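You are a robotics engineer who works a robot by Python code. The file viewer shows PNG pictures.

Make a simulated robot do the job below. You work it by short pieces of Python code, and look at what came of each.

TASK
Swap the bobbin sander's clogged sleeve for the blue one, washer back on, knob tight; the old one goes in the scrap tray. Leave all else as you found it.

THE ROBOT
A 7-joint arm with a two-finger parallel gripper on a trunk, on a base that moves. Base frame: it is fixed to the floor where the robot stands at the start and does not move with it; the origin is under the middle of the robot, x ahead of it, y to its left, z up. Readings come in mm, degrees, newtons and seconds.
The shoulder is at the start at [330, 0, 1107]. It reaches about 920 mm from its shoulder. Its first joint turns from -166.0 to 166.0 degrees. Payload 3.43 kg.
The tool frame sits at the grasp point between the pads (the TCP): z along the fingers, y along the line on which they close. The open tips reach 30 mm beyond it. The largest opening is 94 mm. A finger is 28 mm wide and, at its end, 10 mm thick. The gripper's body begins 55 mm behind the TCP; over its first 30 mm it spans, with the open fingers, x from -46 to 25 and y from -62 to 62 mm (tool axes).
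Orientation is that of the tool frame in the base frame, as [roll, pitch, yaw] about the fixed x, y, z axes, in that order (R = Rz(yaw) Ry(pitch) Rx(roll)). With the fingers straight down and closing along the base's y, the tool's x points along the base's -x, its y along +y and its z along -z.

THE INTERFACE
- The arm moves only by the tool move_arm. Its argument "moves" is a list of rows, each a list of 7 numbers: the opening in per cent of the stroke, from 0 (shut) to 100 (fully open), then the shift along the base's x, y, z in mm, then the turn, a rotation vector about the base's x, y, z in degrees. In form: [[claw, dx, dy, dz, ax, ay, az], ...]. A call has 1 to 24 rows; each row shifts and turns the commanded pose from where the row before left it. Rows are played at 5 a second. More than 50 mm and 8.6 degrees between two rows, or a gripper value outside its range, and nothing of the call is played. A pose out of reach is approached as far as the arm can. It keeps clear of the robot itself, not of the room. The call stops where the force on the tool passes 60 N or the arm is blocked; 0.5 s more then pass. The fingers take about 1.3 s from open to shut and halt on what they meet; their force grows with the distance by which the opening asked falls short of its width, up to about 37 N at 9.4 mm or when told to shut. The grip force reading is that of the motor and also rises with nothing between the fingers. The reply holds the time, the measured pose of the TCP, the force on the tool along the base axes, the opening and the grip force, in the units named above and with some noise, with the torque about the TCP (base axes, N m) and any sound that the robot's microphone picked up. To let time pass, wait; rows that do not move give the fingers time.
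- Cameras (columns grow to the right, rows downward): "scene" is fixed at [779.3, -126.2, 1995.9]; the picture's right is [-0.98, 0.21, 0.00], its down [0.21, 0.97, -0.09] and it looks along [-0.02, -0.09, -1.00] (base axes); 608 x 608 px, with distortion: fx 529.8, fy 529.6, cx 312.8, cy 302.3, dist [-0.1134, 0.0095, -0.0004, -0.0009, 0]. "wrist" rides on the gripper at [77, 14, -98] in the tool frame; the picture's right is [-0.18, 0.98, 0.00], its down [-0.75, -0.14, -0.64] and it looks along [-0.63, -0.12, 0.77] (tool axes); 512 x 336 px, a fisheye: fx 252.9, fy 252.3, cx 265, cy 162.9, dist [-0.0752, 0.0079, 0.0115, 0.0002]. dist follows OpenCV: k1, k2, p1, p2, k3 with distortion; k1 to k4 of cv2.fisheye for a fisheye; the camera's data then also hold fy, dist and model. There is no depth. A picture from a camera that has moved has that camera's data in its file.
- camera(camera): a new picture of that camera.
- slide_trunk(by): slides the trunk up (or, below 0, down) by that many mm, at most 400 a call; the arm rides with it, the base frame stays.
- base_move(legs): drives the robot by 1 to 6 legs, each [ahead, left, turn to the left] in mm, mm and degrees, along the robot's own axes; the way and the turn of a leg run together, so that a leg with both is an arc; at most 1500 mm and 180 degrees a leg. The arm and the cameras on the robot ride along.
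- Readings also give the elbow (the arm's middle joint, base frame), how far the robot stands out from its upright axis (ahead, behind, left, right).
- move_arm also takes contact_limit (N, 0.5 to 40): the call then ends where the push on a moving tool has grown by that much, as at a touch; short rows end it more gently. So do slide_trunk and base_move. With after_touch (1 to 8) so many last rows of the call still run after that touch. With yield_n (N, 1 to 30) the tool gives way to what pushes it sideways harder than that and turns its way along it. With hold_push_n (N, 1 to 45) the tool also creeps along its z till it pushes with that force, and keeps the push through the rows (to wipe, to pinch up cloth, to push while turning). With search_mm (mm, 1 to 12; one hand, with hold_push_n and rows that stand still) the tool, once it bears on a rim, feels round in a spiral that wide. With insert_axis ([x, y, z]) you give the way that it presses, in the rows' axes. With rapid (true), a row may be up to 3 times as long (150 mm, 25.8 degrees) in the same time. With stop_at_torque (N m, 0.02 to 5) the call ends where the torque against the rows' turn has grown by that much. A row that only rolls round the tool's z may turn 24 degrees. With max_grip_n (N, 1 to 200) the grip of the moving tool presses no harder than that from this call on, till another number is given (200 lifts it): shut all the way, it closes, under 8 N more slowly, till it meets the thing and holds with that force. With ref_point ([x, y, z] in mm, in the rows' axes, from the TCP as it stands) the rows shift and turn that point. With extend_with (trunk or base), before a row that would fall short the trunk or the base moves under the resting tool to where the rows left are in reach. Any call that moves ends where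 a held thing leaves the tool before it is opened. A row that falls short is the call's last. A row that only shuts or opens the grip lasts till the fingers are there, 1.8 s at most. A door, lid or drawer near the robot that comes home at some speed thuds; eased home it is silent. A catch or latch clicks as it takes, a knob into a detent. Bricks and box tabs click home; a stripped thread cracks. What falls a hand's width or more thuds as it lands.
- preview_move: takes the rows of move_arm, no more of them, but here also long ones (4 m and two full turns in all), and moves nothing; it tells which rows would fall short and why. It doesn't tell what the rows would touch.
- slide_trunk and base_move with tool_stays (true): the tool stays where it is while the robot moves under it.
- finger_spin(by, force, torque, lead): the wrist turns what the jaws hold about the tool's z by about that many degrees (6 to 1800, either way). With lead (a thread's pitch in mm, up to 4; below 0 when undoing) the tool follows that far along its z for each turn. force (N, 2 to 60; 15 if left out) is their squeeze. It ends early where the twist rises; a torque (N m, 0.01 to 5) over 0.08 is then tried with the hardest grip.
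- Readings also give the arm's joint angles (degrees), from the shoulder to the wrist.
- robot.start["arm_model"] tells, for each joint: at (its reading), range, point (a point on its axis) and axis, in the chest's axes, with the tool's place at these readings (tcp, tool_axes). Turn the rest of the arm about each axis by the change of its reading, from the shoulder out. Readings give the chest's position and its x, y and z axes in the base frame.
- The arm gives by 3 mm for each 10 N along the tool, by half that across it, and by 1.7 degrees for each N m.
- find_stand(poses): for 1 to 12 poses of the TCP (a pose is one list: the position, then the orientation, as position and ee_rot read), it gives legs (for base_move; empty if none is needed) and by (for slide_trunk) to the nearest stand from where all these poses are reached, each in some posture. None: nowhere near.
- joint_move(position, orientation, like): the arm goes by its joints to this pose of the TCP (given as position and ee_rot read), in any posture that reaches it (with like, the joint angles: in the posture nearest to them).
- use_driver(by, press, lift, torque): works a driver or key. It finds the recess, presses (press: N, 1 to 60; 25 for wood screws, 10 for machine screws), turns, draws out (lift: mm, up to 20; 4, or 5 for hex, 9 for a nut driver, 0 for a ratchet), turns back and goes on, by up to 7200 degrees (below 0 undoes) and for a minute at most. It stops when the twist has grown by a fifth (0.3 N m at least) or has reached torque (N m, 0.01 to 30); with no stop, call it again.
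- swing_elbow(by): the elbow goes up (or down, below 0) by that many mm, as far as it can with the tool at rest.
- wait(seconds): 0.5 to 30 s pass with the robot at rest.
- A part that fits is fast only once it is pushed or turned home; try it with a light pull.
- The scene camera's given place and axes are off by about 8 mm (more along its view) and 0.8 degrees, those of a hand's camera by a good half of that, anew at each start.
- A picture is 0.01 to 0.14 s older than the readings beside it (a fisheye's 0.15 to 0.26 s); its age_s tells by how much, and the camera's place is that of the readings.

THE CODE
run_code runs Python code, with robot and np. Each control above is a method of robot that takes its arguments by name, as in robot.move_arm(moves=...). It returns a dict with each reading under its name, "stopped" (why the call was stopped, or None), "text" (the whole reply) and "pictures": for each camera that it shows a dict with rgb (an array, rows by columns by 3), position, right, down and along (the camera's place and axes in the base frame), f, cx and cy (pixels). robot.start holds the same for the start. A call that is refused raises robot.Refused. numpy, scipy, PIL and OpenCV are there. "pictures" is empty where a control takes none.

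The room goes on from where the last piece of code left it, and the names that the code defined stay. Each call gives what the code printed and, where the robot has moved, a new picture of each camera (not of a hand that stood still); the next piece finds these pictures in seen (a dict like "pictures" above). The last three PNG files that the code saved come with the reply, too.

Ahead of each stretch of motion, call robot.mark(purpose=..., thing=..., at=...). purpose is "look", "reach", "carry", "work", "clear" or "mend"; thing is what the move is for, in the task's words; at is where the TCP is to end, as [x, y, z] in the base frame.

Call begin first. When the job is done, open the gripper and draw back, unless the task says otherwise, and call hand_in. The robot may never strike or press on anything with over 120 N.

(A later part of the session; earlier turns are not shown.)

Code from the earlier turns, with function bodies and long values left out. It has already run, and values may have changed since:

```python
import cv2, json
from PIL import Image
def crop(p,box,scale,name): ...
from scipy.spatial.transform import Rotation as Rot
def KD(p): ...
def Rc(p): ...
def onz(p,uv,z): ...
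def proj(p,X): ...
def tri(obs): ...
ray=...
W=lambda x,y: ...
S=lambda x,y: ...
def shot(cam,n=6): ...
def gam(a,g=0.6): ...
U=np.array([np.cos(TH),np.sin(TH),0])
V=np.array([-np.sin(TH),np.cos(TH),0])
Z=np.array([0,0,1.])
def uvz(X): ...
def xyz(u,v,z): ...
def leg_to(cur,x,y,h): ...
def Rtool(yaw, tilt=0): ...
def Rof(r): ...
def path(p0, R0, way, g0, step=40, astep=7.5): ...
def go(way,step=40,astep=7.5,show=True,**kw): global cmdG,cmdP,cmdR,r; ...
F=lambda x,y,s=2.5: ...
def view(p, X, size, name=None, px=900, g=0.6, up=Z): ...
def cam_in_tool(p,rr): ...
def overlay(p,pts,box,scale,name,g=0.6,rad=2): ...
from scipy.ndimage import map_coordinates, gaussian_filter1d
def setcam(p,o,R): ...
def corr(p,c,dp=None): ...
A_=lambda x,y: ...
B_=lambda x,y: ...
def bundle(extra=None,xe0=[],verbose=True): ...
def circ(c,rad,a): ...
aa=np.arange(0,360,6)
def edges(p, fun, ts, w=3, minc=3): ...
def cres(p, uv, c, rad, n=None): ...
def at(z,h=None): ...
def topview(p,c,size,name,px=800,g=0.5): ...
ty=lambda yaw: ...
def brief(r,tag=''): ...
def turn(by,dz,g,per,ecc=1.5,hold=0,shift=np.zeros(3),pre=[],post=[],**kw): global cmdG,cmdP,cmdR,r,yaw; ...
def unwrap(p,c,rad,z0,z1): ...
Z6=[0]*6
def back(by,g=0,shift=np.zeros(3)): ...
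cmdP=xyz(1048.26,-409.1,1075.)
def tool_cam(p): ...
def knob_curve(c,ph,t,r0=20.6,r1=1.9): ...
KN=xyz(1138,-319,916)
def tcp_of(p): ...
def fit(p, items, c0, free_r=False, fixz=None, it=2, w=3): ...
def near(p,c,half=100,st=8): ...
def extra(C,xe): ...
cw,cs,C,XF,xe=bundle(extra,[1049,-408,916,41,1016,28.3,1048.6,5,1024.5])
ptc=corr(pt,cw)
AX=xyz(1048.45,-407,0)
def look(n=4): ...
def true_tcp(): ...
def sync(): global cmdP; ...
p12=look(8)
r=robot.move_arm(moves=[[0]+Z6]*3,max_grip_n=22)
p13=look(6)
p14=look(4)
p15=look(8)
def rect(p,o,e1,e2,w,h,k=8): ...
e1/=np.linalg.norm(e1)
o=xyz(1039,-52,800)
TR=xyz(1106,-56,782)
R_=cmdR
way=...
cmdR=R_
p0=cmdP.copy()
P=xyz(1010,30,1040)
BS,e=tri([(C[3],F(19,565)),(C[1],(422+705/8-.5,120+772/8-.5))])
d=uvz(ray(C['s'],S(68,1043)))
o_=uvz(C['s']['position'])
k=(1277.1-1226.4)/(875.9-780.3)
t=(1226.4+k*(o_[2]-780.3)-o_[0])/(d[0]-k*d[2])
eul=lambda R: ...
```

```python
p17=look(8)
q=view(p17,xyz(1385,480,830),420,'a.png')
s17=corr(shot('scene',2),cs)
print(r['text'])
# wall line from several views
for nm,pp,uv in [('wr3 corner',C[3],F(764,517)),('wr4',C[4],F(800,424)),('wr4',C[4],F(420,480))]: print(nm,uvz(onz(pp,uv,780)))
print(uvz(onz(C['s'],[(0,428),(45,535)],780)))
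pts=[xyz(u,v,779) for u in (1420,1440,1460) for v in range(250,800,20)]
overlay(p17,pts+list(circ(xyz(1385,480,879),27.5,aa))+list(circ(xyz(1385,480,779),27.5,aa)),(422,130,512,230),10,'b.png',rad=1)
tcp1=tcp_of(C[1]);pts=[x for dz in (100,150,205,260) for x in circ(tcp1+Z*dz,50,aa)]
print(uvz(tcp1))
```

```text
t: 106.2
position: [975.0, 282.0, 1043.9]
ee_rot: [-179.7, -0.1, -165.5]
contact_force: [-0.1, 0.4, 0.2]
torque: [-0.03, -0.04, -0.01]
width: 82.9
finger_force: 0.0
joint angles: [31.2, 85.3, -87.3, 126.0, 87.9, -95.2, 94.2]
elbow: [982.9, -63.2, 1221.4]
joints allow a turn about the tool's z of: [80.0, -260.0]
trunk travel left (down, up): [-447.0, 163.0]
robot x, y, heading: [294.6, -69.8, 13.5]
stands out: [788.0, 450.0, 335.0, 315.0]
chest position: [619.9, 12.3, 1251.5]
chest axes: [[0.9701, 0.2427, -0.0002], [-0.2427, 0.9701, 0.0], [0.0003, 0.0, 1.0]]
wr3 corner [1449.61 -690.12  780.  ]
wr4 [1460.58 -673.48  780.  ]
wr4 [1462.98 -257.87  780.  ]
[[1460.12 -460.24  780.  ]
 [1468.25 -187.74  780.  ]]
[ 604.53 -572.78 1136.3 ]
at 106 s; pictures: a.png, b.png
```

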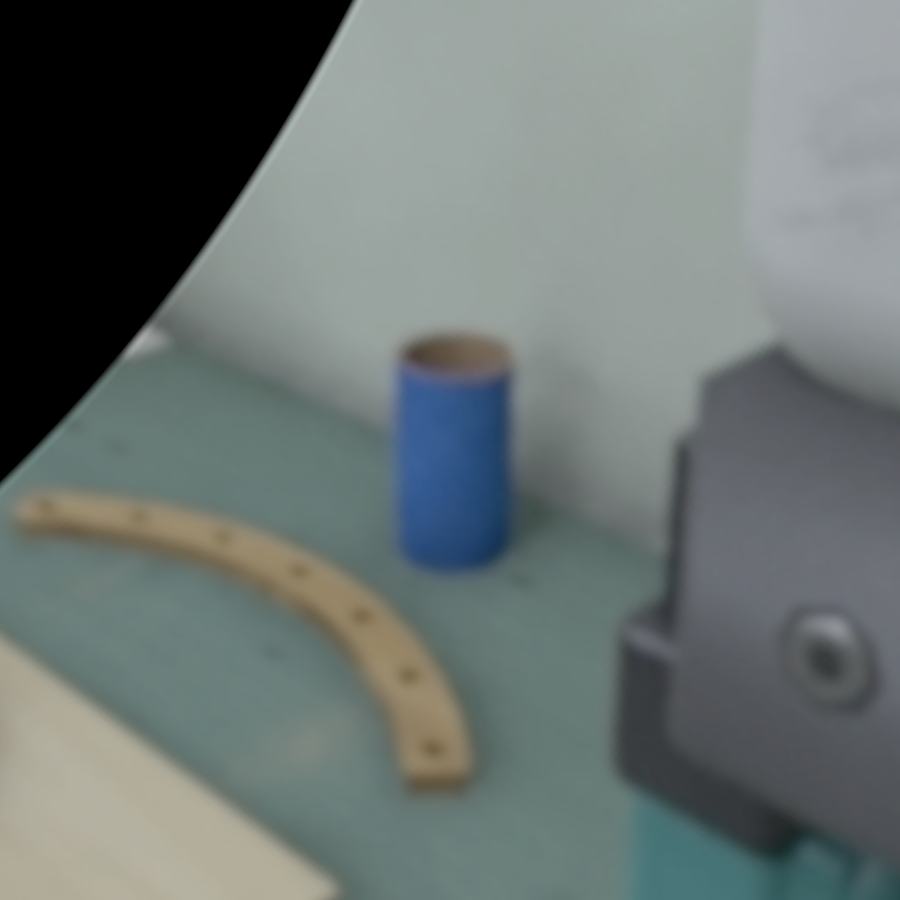

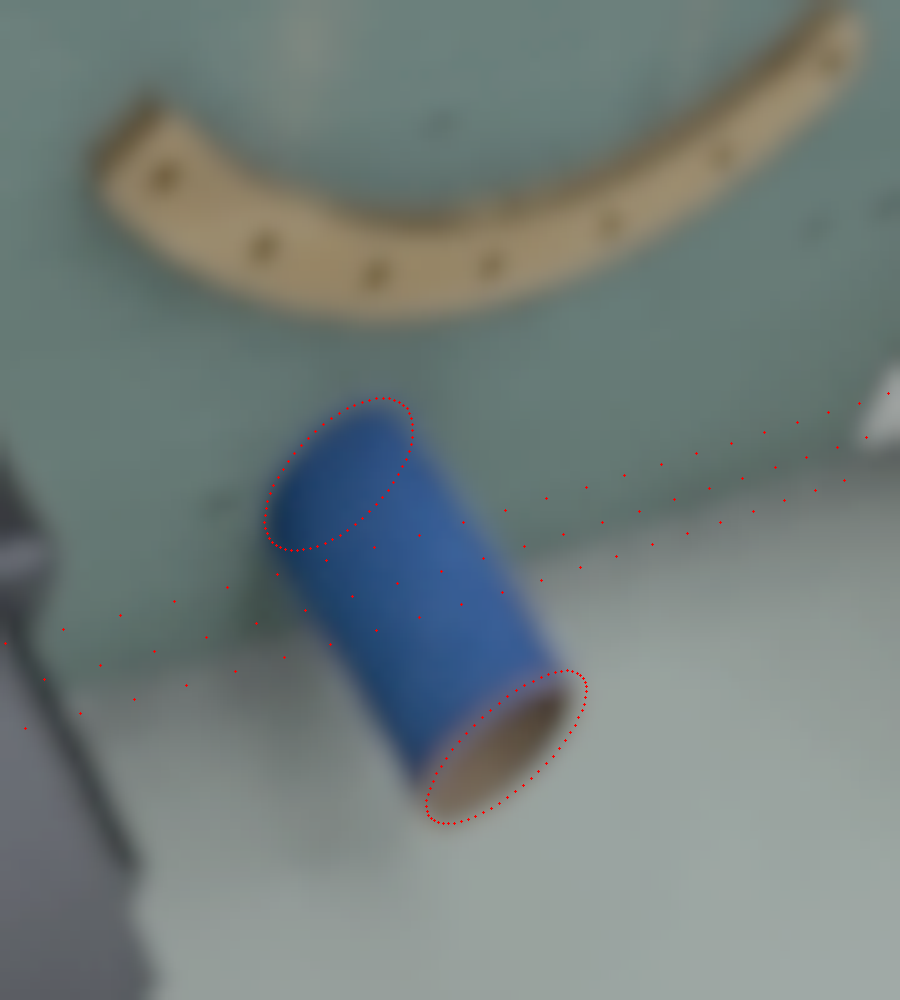

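```python
BS=xyz(1383,477,779)
B=xyz(530,180,0);lg=leg_to([299.7,-67.8,14.05],B[0],B[1],14.05);print(lg)
robot.mark(purpose='reach',thing='blue sleeve',at=(BS+Z*92).round().tolist())
r=robot.base_move(legs=[lg]);print(r['text']);print(uvz(r['position']),uvz(r['chest position']))
p18=look(8)
overlay(p18,list(circ(BS+Z*100,27.5,aa))+list(circ(BS,27.5,aa))+[xyz(1450,v,779) for v in range(250,800,20)],(280,60,440,220),6,'a.png',rad=1)
```

```text
[254.2954120432715, 322.68646060583325, 0.0]
t: 108.9
position: [1146.9, 658.7, 1043.0]
ee_rot: [-179.9, -0.3, -165.2]
contact_force: [-0.2, -0.4, -0.7]
torque: [-0.04, -0.02, -0.02]
width: 82.9
finger_force: 0.1
joint angles: [31.2, 85.3, -87.3, 125.8, 88.0, -95.2, 94.0]
elbow: [1155.4, 317.2, 1221.3]
trunk travel left (down, up): [-446.0, 164.0]
robot x, y, heading: [471.6, 309.6, 14.4]
stands out: [789.0, 449.0, 318.0, 316.0]
chest position: [790.9, 389.1, 1250.2]
chest axes: [[0.9689, 0.2475, -0.0004], [-0.2475, 0.9689, -0.0001], [0.0004, 0.0002, 1.0]]
[1275.29  350.56 1043.  ] [ 863.13  178.68 1250.2 ]
at 109 s; pictures: scene, wrist, a.png
```

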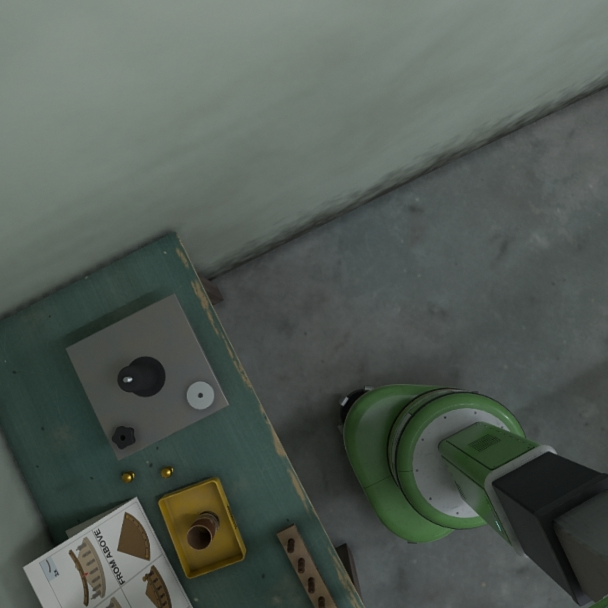

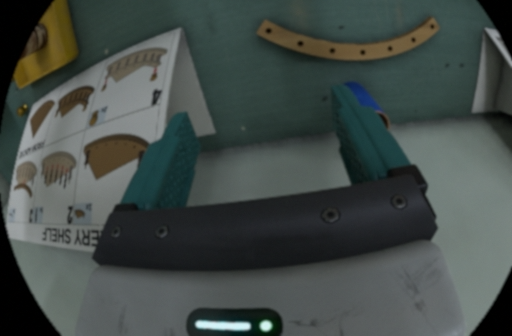

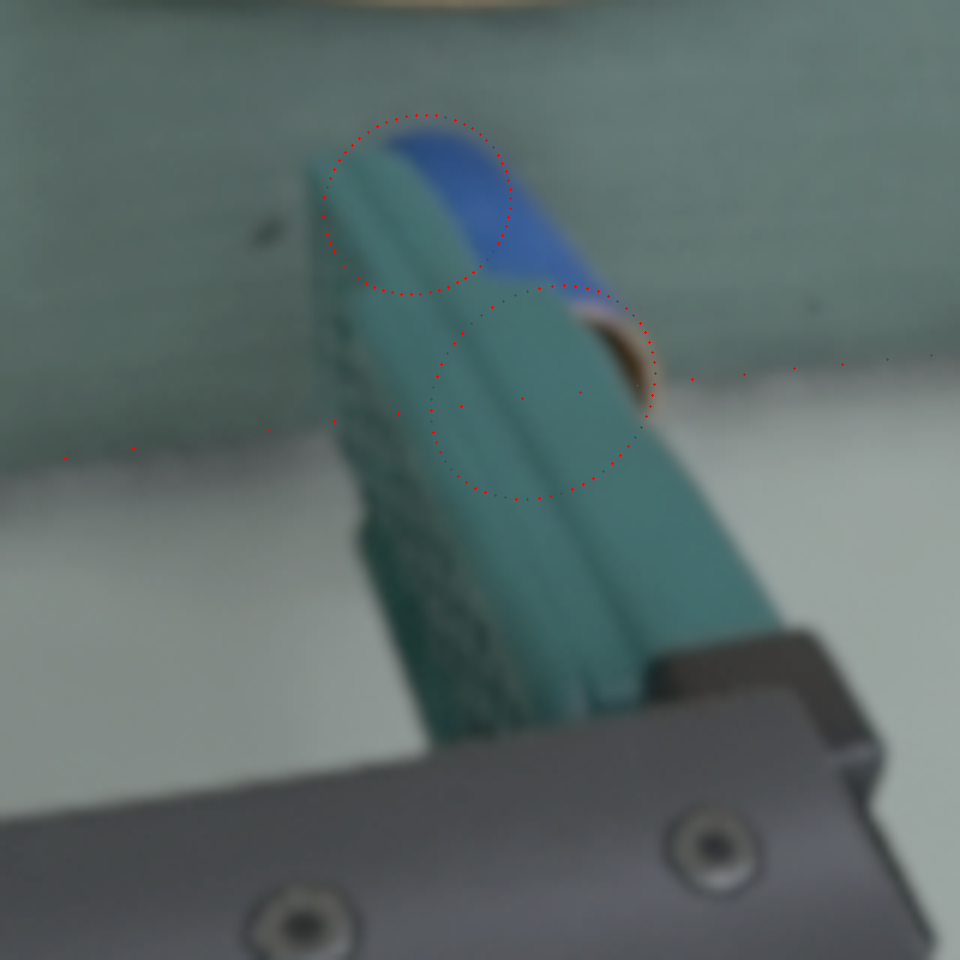

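```python
sync();cmdR=Rof(r);R_=Rtool(14.5)
way=[(xyz(1325,440,995),R_,88),(xyz(1362,476,935),R_,88)]
t=robot.preview_move(moves=path(cmdP,cmdR,way+[(xyz(1389,477,870),R_,88)],0))['text'];print(t)
if 'every row' in t:
    go(way)
    p19=look(8);BS=xyz(1389,477,779)
    c,rad,rms,n=fit(p19,[(0,27.3,near(p19,BS,90)+180),(-100,27.3,near(p19,BS,60))],BS+Z*100,w=4);print(uvz(c),rad,rms,n,uvz(tcp_of(p19)))
    overlay(p19,list(circ(c,27.3,aa))+list(circ(c-Z*100,27.3,aa))+[xyz(1452,v,779) for v in range(250,800,20)],(180,20,340,190),6,'a.png',rad=1)
    print('ahead of TCP',uvz(r['chest position'])[0]-330+r['stands out'][0]-uvz(tcp_of(p19))[0],uvz(r['elbow']))
```

```text
every row is in reach
t: 111.1
position: [1197.0, 799.8, 937.8]
ee_rot: [-179.8, 0.2, -165.8]
contact_force: [0.2, -0.2, -0.2]
torque: [-0.02, 0.01, -0.02]
width: 82.9
finger_force: 0.2
joint angles: [8.7, 77.8, -94.0, 92.5, 77.4, -86.7, 84.6]
elbow: [1147.0, 461.1, 1168.0]
joints allow a turn about the tool's z of: [90.0, -250.0]
trunk travel left (down, up): [-446.0, 164.0]
robot x, y, heading: [471.4, 309.3, 14.4]
stands out: [872.0, 450.0, 355.0, 316.0]
chest position: [791.9, 388.3, 1249.2]
chest axes: [[0.9689, 0.2476, -0.0002], [-0.2476, 0.9689, -0.0001], [0.0002, 0.0001, 1.0]]
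uvz [1359.13  474.62  937.8 ] cmd [1362.  476.  935.]
[1386.96  474.72  875.42] [27.3 27.3] 0.5583665729184507 [19, 16] [1360.17  475.99  936.94]
ahead of TCP 45.73343194966242 [1225.92  159.23 1168.  ]
at 111 s; pictures: scene, wrist, a.png
```

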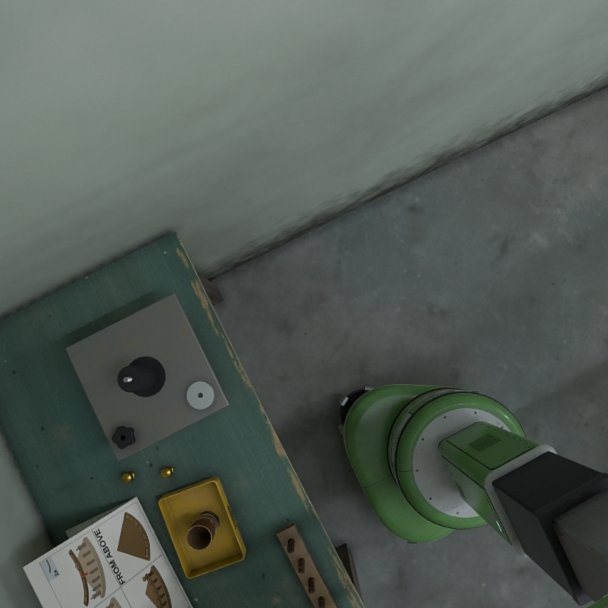

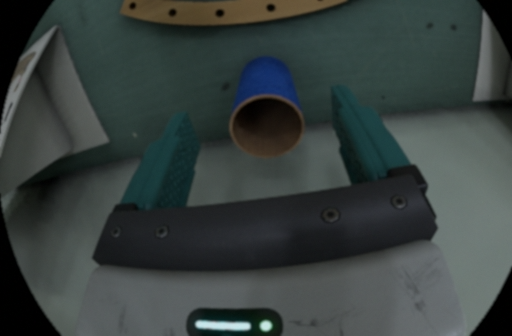

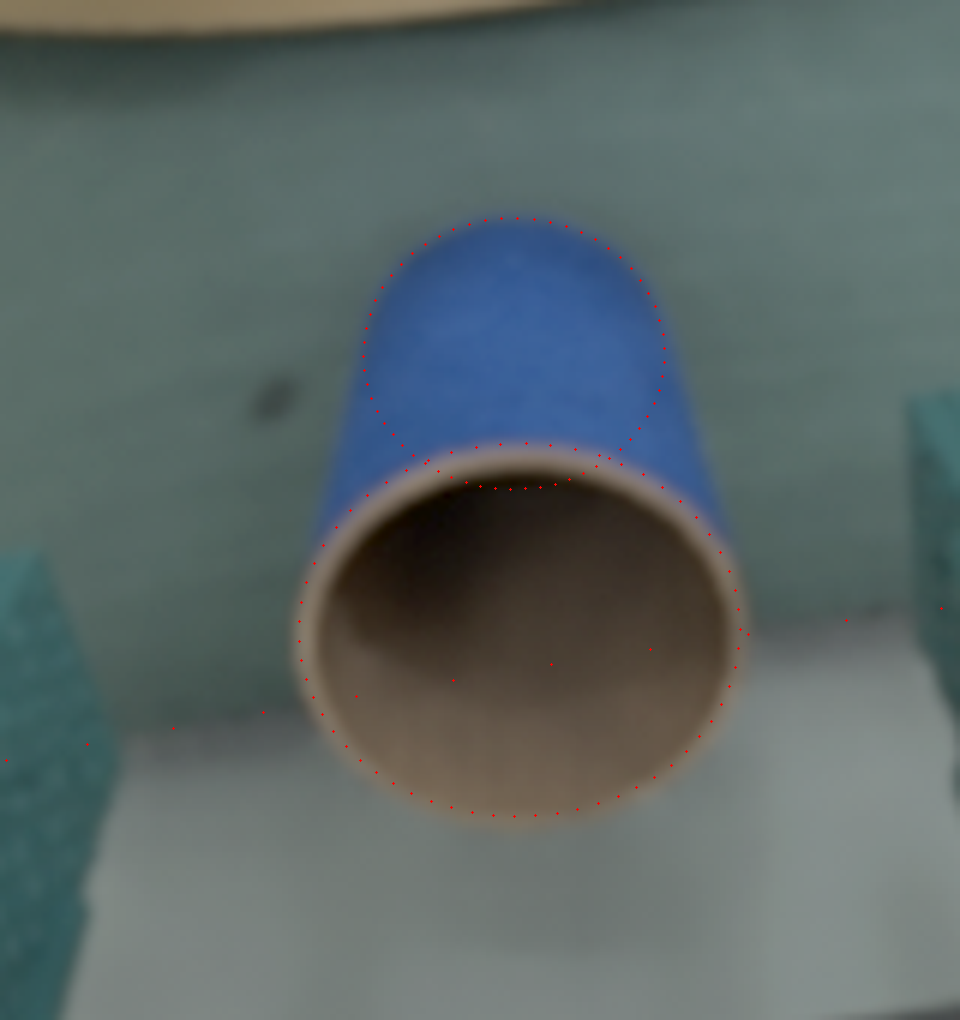

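```python
c,rad,rms,n=fit(p19,[(0,27.4,aa),(-100,27.4,near(p19,BS,60))],xyz(1385.3,474.6,879),w=1.5);print(uvz(c),rad,rms,n)
c2,rad,rms,n=fit(p19,[(0,27.4,aa),(-100,27.4,near(p19,BS,60)),(0,25,near(p19,BS,90))],xyz(1385.3,474.6,879),True,879,w=1.3);print(uvz(c2),rad,rms,n)
BS=(c+c2)/2-Z*100
if np.linalg.norm(c-c2)<3:
    sync();cmdR=Rot.from_matrix(Rc(p19)@Rc(ptc).T);print(eul(cmdR))
    go([(BS+Z*138-4*U,R_,88),(BS+Z*105,R_,80),(BS+Z*91,R_,74)],show=False);brief(r,'down')
    p20=look(6)
    c,rad,rms,n=fit(p20,[(0,27.4,near(p20,BS,70)),(0,27.4,near(p20,BS,60)+180),(-100,27.4,near(p20,BS,60))],BS+Z*100,w=3);print(uvz(c),rad,rms,n,uvz(tcp_of(p20)),eul(Rot.from_matrix(Rc(p20)@Rc(ptc).T)))
    overlay(p20,list(circ(c,27.4,aa))+list(circ(c-Z*100,27.4,aa)),(180,30,340,210),6,'a.png',rad=1)
```

```text
[1387.16  474.46  875.19] [27.4 27.4] 0.4323287337957428 [47, 16]
[1385.38  475.3   879.  ] [27.28 26.68 24.51] 0.5152531506877605 [47, 16, 23]
at 111 s; pictures: none, as the robot has not moved
```

```python
def radial(p,c,angs,rs=np.arange(20,32,.1)):
    out=[]
    for a in angs:
        uv=proj(p,np.vstack([circ(c,x,a) for x in rs]))
        out.append(np.stack([map_coordinates(p['rgb'][...,k].astype(float),[uv[:,1],uv[:,0]],order=1) for k in range(3)],1))
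    return np.array(out)
ims=[]
for pp,cc in ((p12,xyz(1049.58,-407.33,1016)),(p19,c),(p19,c2)):
    a=gam(radial(pp,cc,np.arange(0,360,1)).transpose(1,0,2));a=cv2.resize(a,None,fx=3,fy=2.5)
    for x in(25,27.5): a[int((x-20)*25),::6]=(255,0,0)
    ims.append(a)
Image.fromarray(np.vstack(ims)).save('a.png')
print(tri([(p19,proj(p19,c2)),(p17,(422+497/10-.5,130+750/10-.5))]));X=tri([(p19,proj(p19,c2)),(p17,(422+497/10-.5,130+750/10-.5))])[0];print(uvz(X))
X,e=tri([(p19,(180+273/6-.5,20+400/6-.5)),(p18,(280+266/6-.5,60+232/6-.5)),(p17,(422+221/10-.5,130+502/10-.5))]);print('speck',uvz(X),e)
```

```text
(array([1221.82,  807.18,  878.67]), [array([ 0.2, -0.7]), array([-0.1,  0.2])])
[1385.01  475.55  878.67]
speck [1383.84  432.    780.53] [array([ 0.9, -0.5]), array([-0.5, -0.6]), array([-0.1,  0.6])]
at 111 s; pictures: a.png
```

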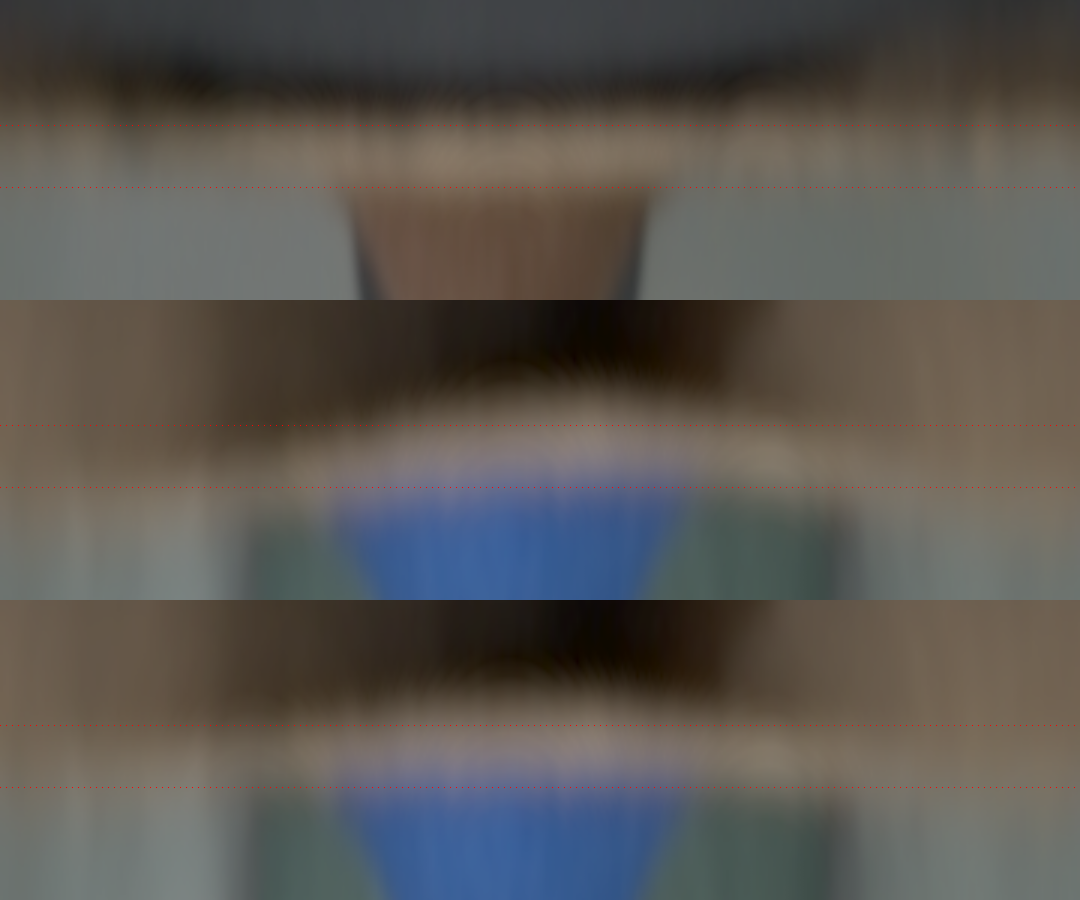

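```python
BS=xyz(1385.5,475.3,780)
def Rtrue(p): return Rot.from_matrix(Rc(p)@Rc(ptc).T)
sync();cmdR=Rtrue(p19);print(eul(cmdR))
go([(BS+Z*138-4*U,R_,88),(BS+Z*105,R_,80),(BS+Z*91,R_,74)],show=False);brief(r,'down')
p20=look(6)
def sleeve_fit(p,c0,w=3):
    return fit(p,[(0,24.6,near(p,c0,70,5)),(0,27.2,near(p,c0,60,5)+180),(-100,27.2,near(p,c0,60))],c0,w=w)
for q in (p13,p15,p20):
    q=tool_cam(q);c,rad,rms,n=sleeve_fit(q,np.array([-1,0,9.]),w=4);print(c,rms,n)
print(uvz(tcp_of(p20)),eul(Rtrue(p20)))
overlay(q,list(circ(c,27.2,aa))+list(circ(c,24.6,aa))+list(circ(c-Z*100,27.2,aa)),(180,30,340,210),6,'a.png',rad=1)
```

```text
[-179.9380741603841, 0.2753935017634007, -165.645229561247]
down t 112.2 uvz [1385.18  472.74  870.  ] rot [-179.7, -0.2, -165.2] F [-0.56  0.25  0.4 ] T [ 0.01  0.02 -0.03] w 70.7 0.0 q7 77.3 stop None
[-1.18 -0.18  6.88] 0.36125069041719066 [29, 24, 15]
[-1.04 -0.34  6.73] 0.4158377591922098 [28, 23, 15]
[-2.48  0.75  7.28] 0.5680528343272855 [13, 19, 14]
[1386.63  474.94  870.51] [-179.72418159966622, -0.08022704338407827, -165.272877308569]
at 112 s; pictures: scene, wrist, a.png
```

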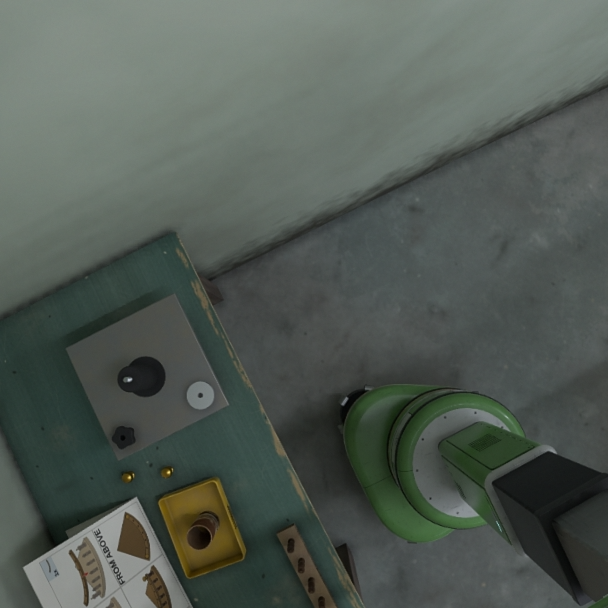

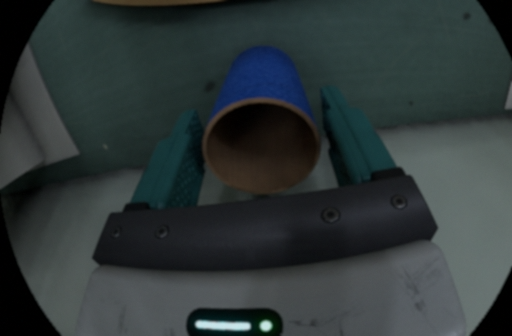

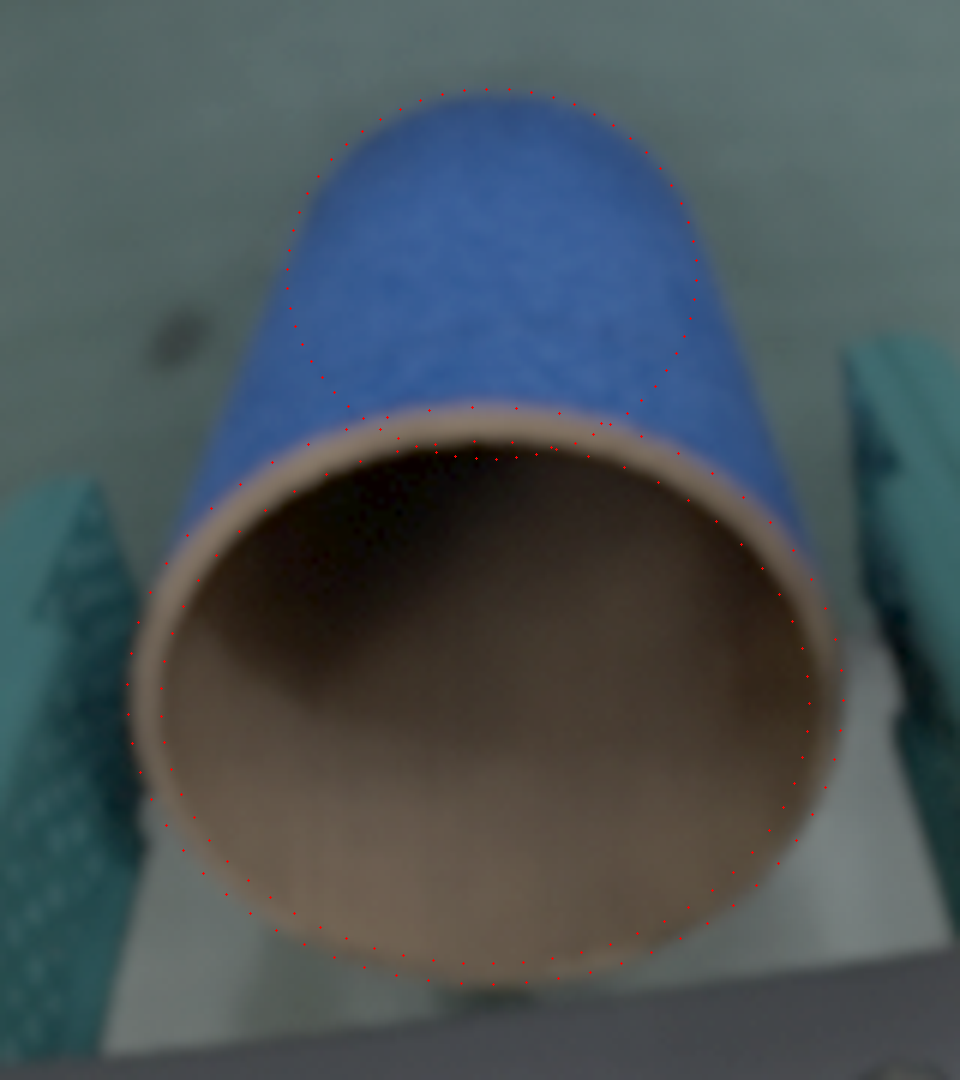

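```python
d=-1.5*U+0.9*V
r=robot.move_arm(moves=[[0]+d.tolist()+[0,0,0]]+[[0]+Z6]*1,max_grip_n=24);brief(r,'grip');cmdG=0;cmdP=cmdP+d
p21=look(4);print(sleeve_fit(tool_cam(p21),np.array([-1,0,7.]))[::2])
way=[(cmdP+Z*15,R_,0),(xyz(1375,468,920),R_,0),(xyz(1315,400,1020),R_,0),(xyz(1215,220,1110),R_,0),(xyz(1130,-50,1148),R_,0),(xyz(1056,-290,1148),R_,0),(xyz(1050,-320,1148),R_,0)]
rows=path(cmdP,cmdR,way,0,step=48);t=robot.preview_move(moves=rows)['text'];print(len(rows),t)
if 'every row' in t and 50<r['width']<56 and r['finger_force']>15:
    robot.mark(purpose='carry',thing='blue sleeve',at=(AX+Z*1115).round().tolist())
    go(way,step=48)
    p22=look(8);print(sleeve_fit(tool_cam(p22),np.array([-1,0,7.]))[::2],uvz(tcp_of(p22)),eul(Rtrue(p22)))
    overlay(p22,np.vstack([circ(AX+Z*915,41.5,aa),circ(AX+Z*1015,24.5,aa),circ(AX+Z*1039,4,aa[::3])]),(80,0,340,210),5,'a.png',rad=1)
```

```text
grip t 113.0 uvz [1385.52  474.82  870.7 ] rot [-179.7, -0.2, -165.2] F [-0.38  1.34 -0.4 ] T [ 0.02 -0.01  0.01] w 53.1 19.3 q7 77.5 stop None
(array([-0.53, -0.34,  7.88]), np.float64(0.48049084818719956))
23 every row is in reach
t: 118.1
position: [1098.9, -44.3, 1144.6]
ee_rot: [-179.9, -0.4, -165.3]
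contact_force: [0.2, 0.6, 0.1]
torque: [-0.02, 0.01, -0.01]
width: 51.6
finger_force: 21.1
joint angles: [113.7, 95.1, -78.8, 105.0, 97.8, -99.7, -7.9]
elbow: [768.0, 19.4, 1289.1]
joints allow a turn about the tool's z of: [180.0, -160.0]
trunk travel left (down, up): [-446.0, 164.0]
robot x, y, heading: [471.4, 309.3, 14.4]
stands out: [569.0, 450.0, 318.0, 544.0]
chest position: [791.7, 388.1, 1248.7]
chest axes: [[0.9689, 0.2476, -0.0001], [-0.2476, 0.9689, 0.0001], [0.0001, 0.0, 1.0]]
uvz [1052.81 -318.03 1144.6 ] cmd [1050. -320. 1148.]
(array([-0.01, -0.03,  7.65]), np.float64(0.4910459967759685)) [1052.53 -317.29 1145.11] [-179.99989611252334, -0.2559334639838044, -165.35806063514232]
at 118 s; pictures: scene, wrist, a.png
```

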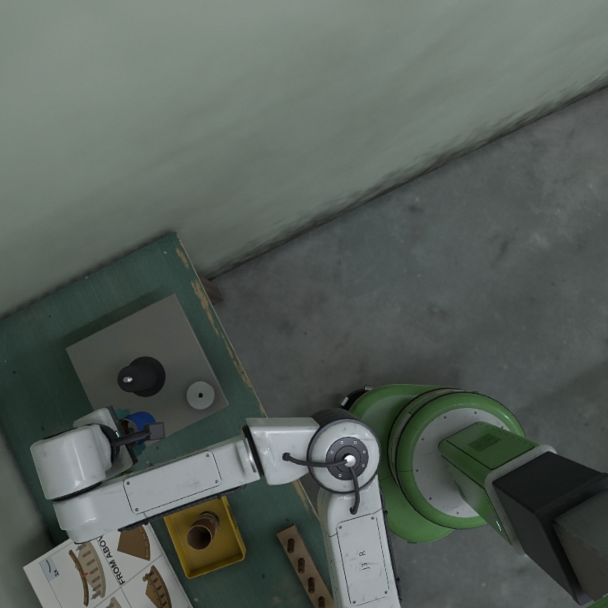

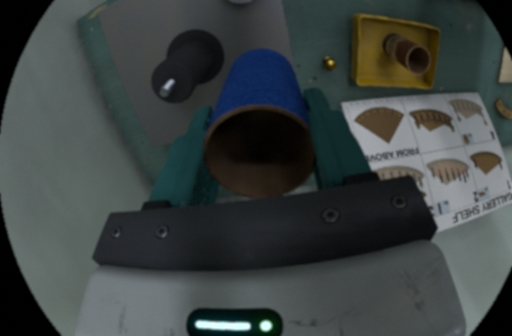

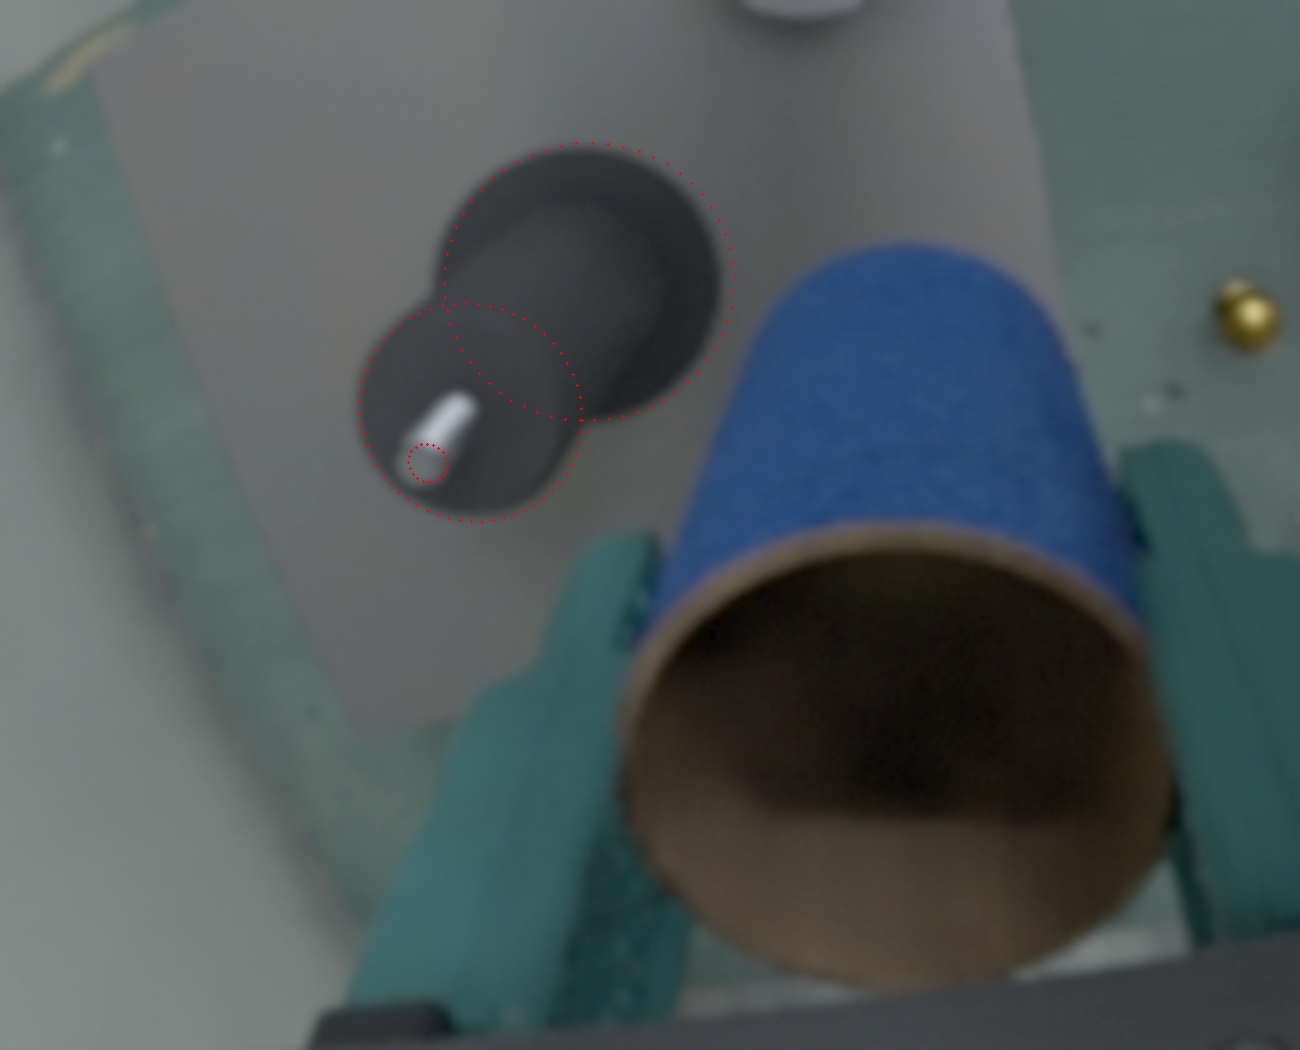

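```python
cr,rad,rms,n=fit(p22,[(0,41.5,near(p22,AX,110))],AX+Z*915.3-2*V,True,915.3);print('ring',uvz(cr),rad,rms,n)
cd,rad,rms,n=fit(p22,[(0,24.5,near(p22,AX,75,5)+180)],AX+Z*1014-1*V,True,1014);print('drum',uvz(cd),rad,rms,n)
cd2,rad,rms,n=fit(p22,[(0,24.5,near(p22,AX,75,5)+180)],AX+Z*1012-1*V,True,1012);print('drum',uvz(cd2),rad,rms,n)
print('stud',uvz(onz(p22,(80+421/5-.5,467/5-.5),1039)))
def held(p,top=8.0):
    T=tcp_of(p);c0=T+Z*(top-100)
    cb,rb,e1_,_=fit(p,[(0,27,near(p,c0,65,5))],c0,True,c0[2])
    c0=T+Z*top
    ct,rt,e2_,_=fit(p,[(0,24.6,near(p,c0,70,5)),(0,27.2,near(p,c0,60,5)+180)],c0,True,c0[2])
    return cb,rb,ct,rt
for nm,pp,top in(('old on',p13,7.5),('old mid',p14,7.5),('old off',p15,7.5),('blue free',p20,8),('blue gripped',p21,8.3),('blue',p22,8.3)):
    cb,rb,ct,rt=held(pp,top);T=tcp_of(pp);print(nm,uvz(cb-T),rb,uvz(ct-T),rt,uvz(cb))
for pp in (p12,p13,p14,p15): 
    c,rad,rms,n=fit(pp,[(0,41.5,near(pp,AX,90))],AX+Z*915.3,True,915.3);print('ring',uvz(c),rad,rms)
```

```text
ring [1048.31 -410.47  915.3 ] [41.29] 0.07636321264012927 [28]
drum [1047.65 -408.59 1014.  ] [24.14] 0.14344625901875047 [31]
drum [1048.2  -409.51 1012.  ] [24.36] 0.13520421177152547 [31]
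stud [1048.73 -408.7  1039.  ]
old on [  7.68  -1.92 -92.5 ] [31.59] [-1.71 -0.07  7.5 ] [24.39 27.13] [1058.11 -409.05  915.53]
old mid [  0.69  -0.57 -92.5 ] [28.1] [-1.59 -0.12  7.5 ] [24.42 26.82] [1051.78 -407.42  945.89]
old off [ -3.12   0.03 -92.5 ] [25.81] [-1.74 -0.18  7.5 ] [24.28 27.1 ] [1048.62 -409.14 1026.81]
blue free [ -2.16   1.1  -92.  ] [26.94] [ 6.49 -1.11  8.  ] [29.09 22.38] [1384.47  476.05  778.51]
blue gripped [ -0.74  -0.77 -91.7 ] [26.85] [-0.29 -0.34  8.3 ] [24.98 26.71] [1384.62  474.08  779.64]
blue [ -1.02   0.1  -91.7 ] [26.14] [-0.3   0.06  8.3 ] [24.59 26.88] [1051.51 -317.19 1053.41]
ring [1049.84 -407.36  915.3 ] [41.32] 0.0663892757221607
ring [1049.16 -407.26  915.3 ] [41.64] 0.05252229156657814
ring [1050.2  -407.12  915.3 ] [41.99] 0.09442409488490339
ring [1049.9  -407.37  915.3 ] [41.61] 0.05914138355070348
at 118 s; pictures: none, as the robot has not moved
```

```python
p0=cmdP.copy();d=-3.9*U-92.3*V
go([(p0+d*.8,R_,0),(p0+d-Z*8,R_,0),(p0+d-Z*31,R_,0)],step=30,show=False);brief(r)
p23=look(8);T=tcp_of(p23);print(uvz(T),eul(Rtrue(p23)))
cb,rb,ct,rt=held(p23,8.3);print(uvz(cb),rb,uvz(ct),rt)
cr,rad,rms,n=fit(p23,[(0,41.5,near(p23,AX,100))],AX+Z*915.3-2*V,True,915.3);print('ring',uvz(cr),rad,rms,n)
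cb=fit(p23,[(0,26.9,near(p23,cb,65,5))],cb,False,cb[2]);print(uvz(cb[0]),cb[2])
overlay(p23,np.vstack([circ(cr,41.5,aa),circ(cr+Z*(cb[0][2]-915.3),27,aa)]),(210,0,320,110),9,'a.png',rad=1,g=.5)
s23=corr(shot('scene',6),cs);view(s23,AX+Z*1020,130,'b.png',up=U,g=.5);
```

```text
t 119.6 uvz [1049.51 -417.06 1114.3 ] rot [-179.9, -0.4, -165.3] F [ 0.65 -0.68 -1.6 ] T [-0.02 -0.01 -0.02] w 51.6 20.6 q7 -24.6 stop None
[1049.02 -415.93 1115.71] [-179.9043526837796, -0.3403647612599294, -165.27057685935887]
[1047.65 -415.76 1024.01] [26.37] [1049.   -416.02 1124.01] [24.74 26.62]
ring [1049.45 -408.47  915.3 ] [41.59] 0.0926700505170373 [26]
[1048.25 -415.91 1024.01] 0.26382846100022117
at 120 s; pictures: scene, wrist, a.png, b.png
```

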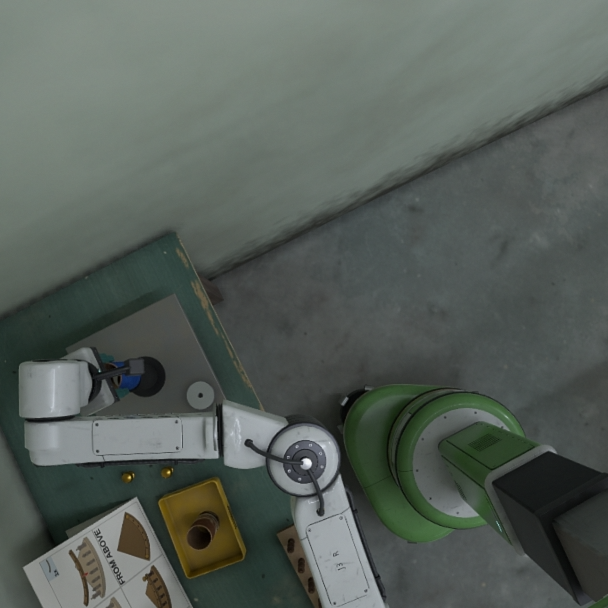

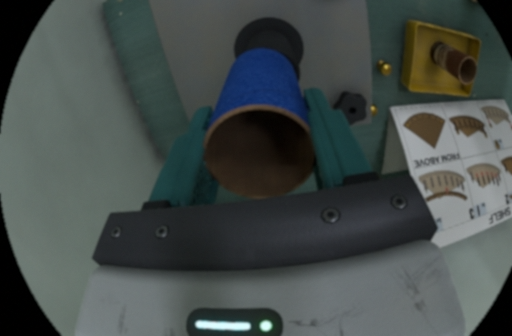

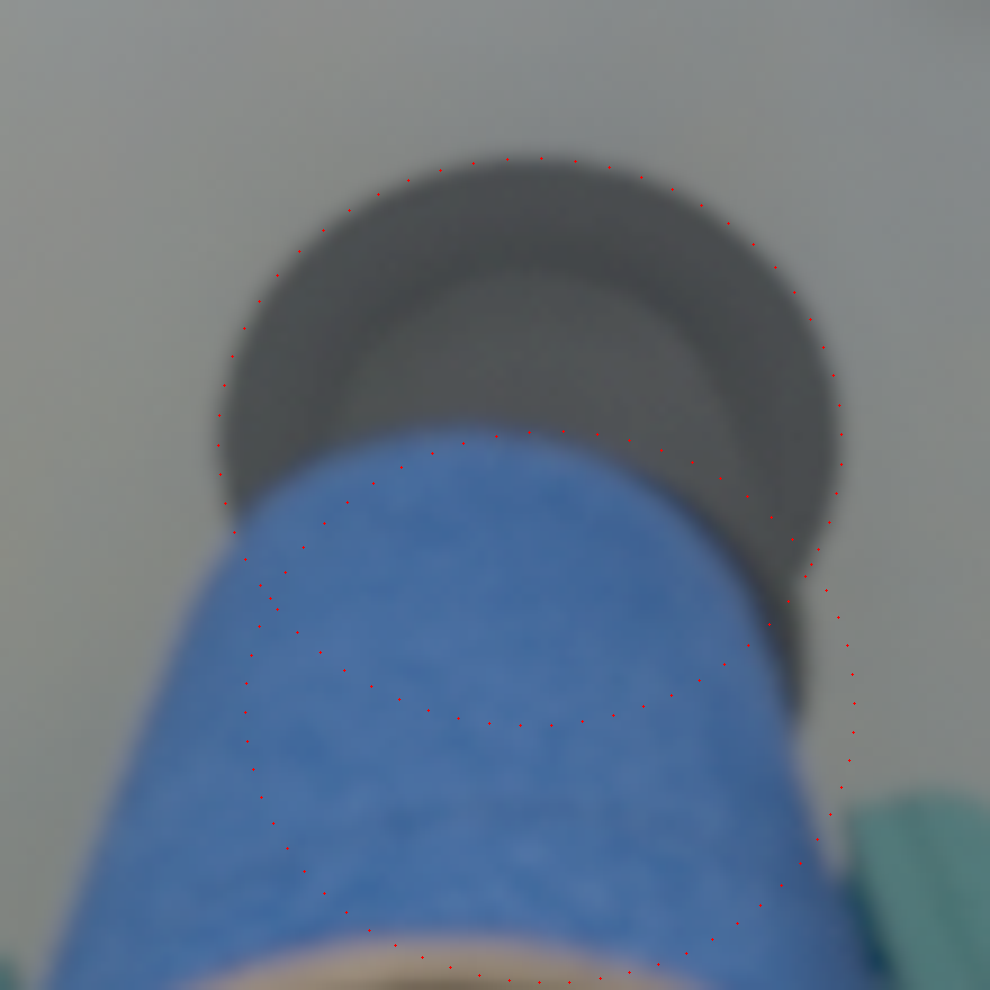

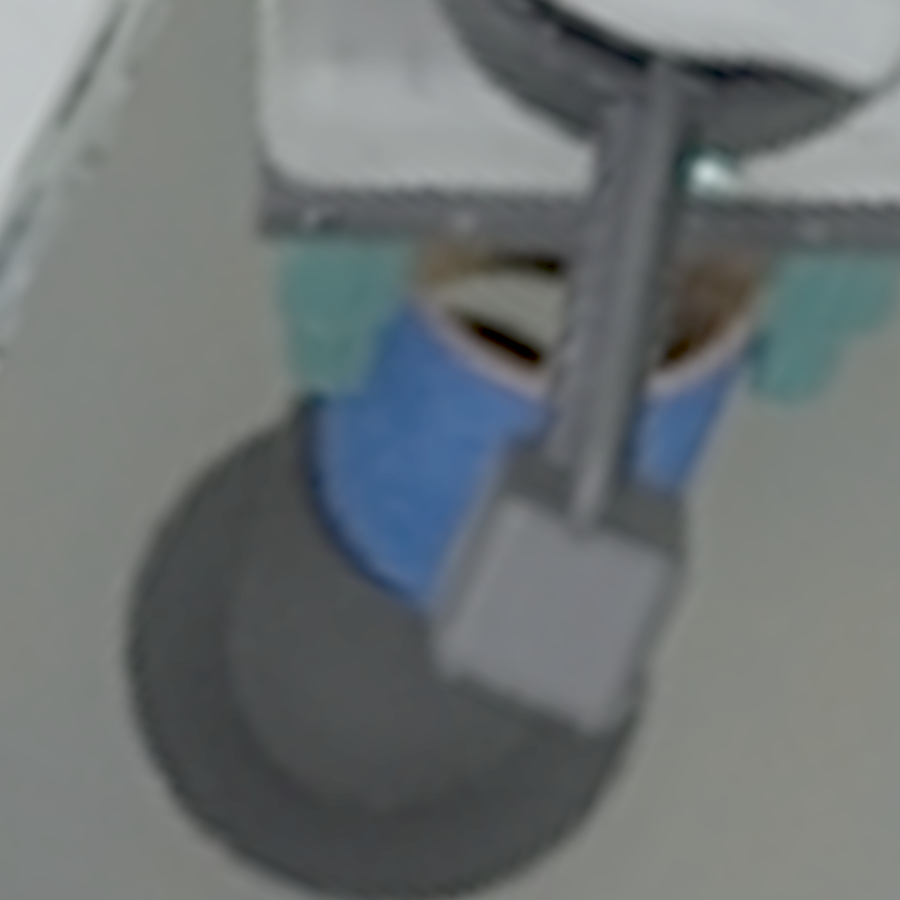

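```python
def align(top=8.3):
    p=look(6);T=tcp_of(p);c0=T+Z*(top-100)
    cb=fit(p,[(0,26.9,near(p,c0,65,5))],c0,False,c0[2])[0]
    cr,rad,rms,n=fit(p,[(0,41.5,near(p,AX,90))],AX+Z*915.3-V,True,915.3)
    print('tcp',uvz(T),np.round(eul(Rtrue(p)),2),'bottom',uvz(cb),'ring',uvz(cr),rad,'err',uvz(cr-cb)[:2])
    return p,cb,cr
go([(cmdP+6*V+0.5*U-4*Z,R_,0),(cmdP+6*V+0.5*U-4*Z,R_,0)],step=4,show=False);brief(r)
p24,cb,cr=align()
overlay(p24,np.vstack([circ(cr,41.5,aa),circ(cr+Z*(cb[2]-915.3),27,aa)]),(210,0,320,110),9,'a.png',rad=1,g=.5)
```

```text
t 120.4 uvz [1049.72 -408.65 1111.3 ] rot [-179.8, -0.4, -165.3] F [0.49 0.29 0.  ] T [-0.01  0.01 -0.03] w 51.6 20.4 q7 -23.0 stop None
tcp [1049.41 -407.58 1112.06] [-179.82   -0.25 -165.3 ] bottom [1048.75 -407.73 1020.36] ring [1049.12 -406.02  915.3 ] [41.4] err [0.38 1.71]
at 120 s; pictures: scene, wrist, a.png
```

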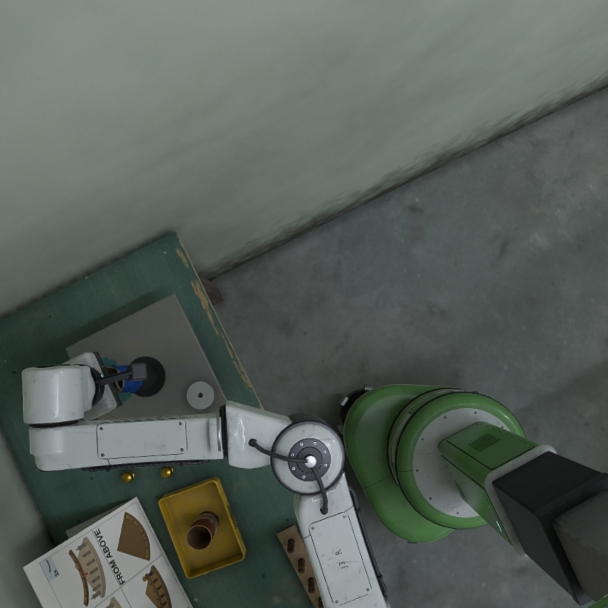

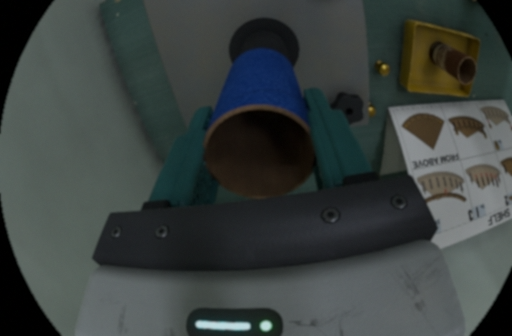

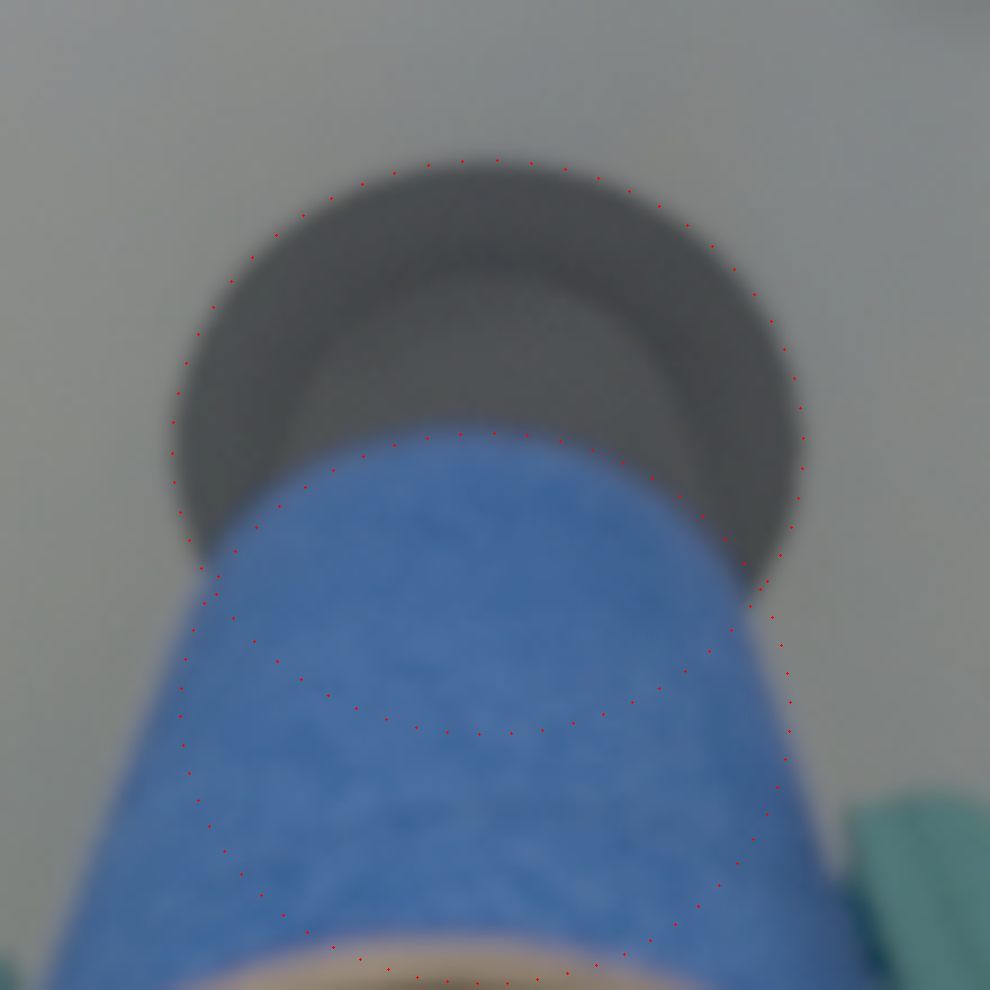

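```python
robot.mark(purpose='work',thing='blue sleeve',at=(AX+Z*1007).round().tolist())
p0=cmdP+1.5*V+0.2*U
go([(p0-1.5*Z,R_,0),(p0-16*Z,R_,0)],step=1.5,show=False,contact_limit=7);brief(r)
p25,cb,cr=align()
```

```text
t 123.2 uvz [1050.8  -406.86 1094.4 ] rot [-179.6, -0.4, -165.5] F [-0.87 -2.15  2.  ] T [-0.11  0.04  0.04] w 51.3 20.3 q7 -22.6 stop None
tcp [1050.   -406.55 1096.07] [-179.58   -0.36 -165.3 ] bottom [1049.16 -407.12 1004.37] ring [1049.36 -407.28  915.3 ] [41.35] err [ 0.2  -0.17]
at 123 s; pictures: scene, wrist
```

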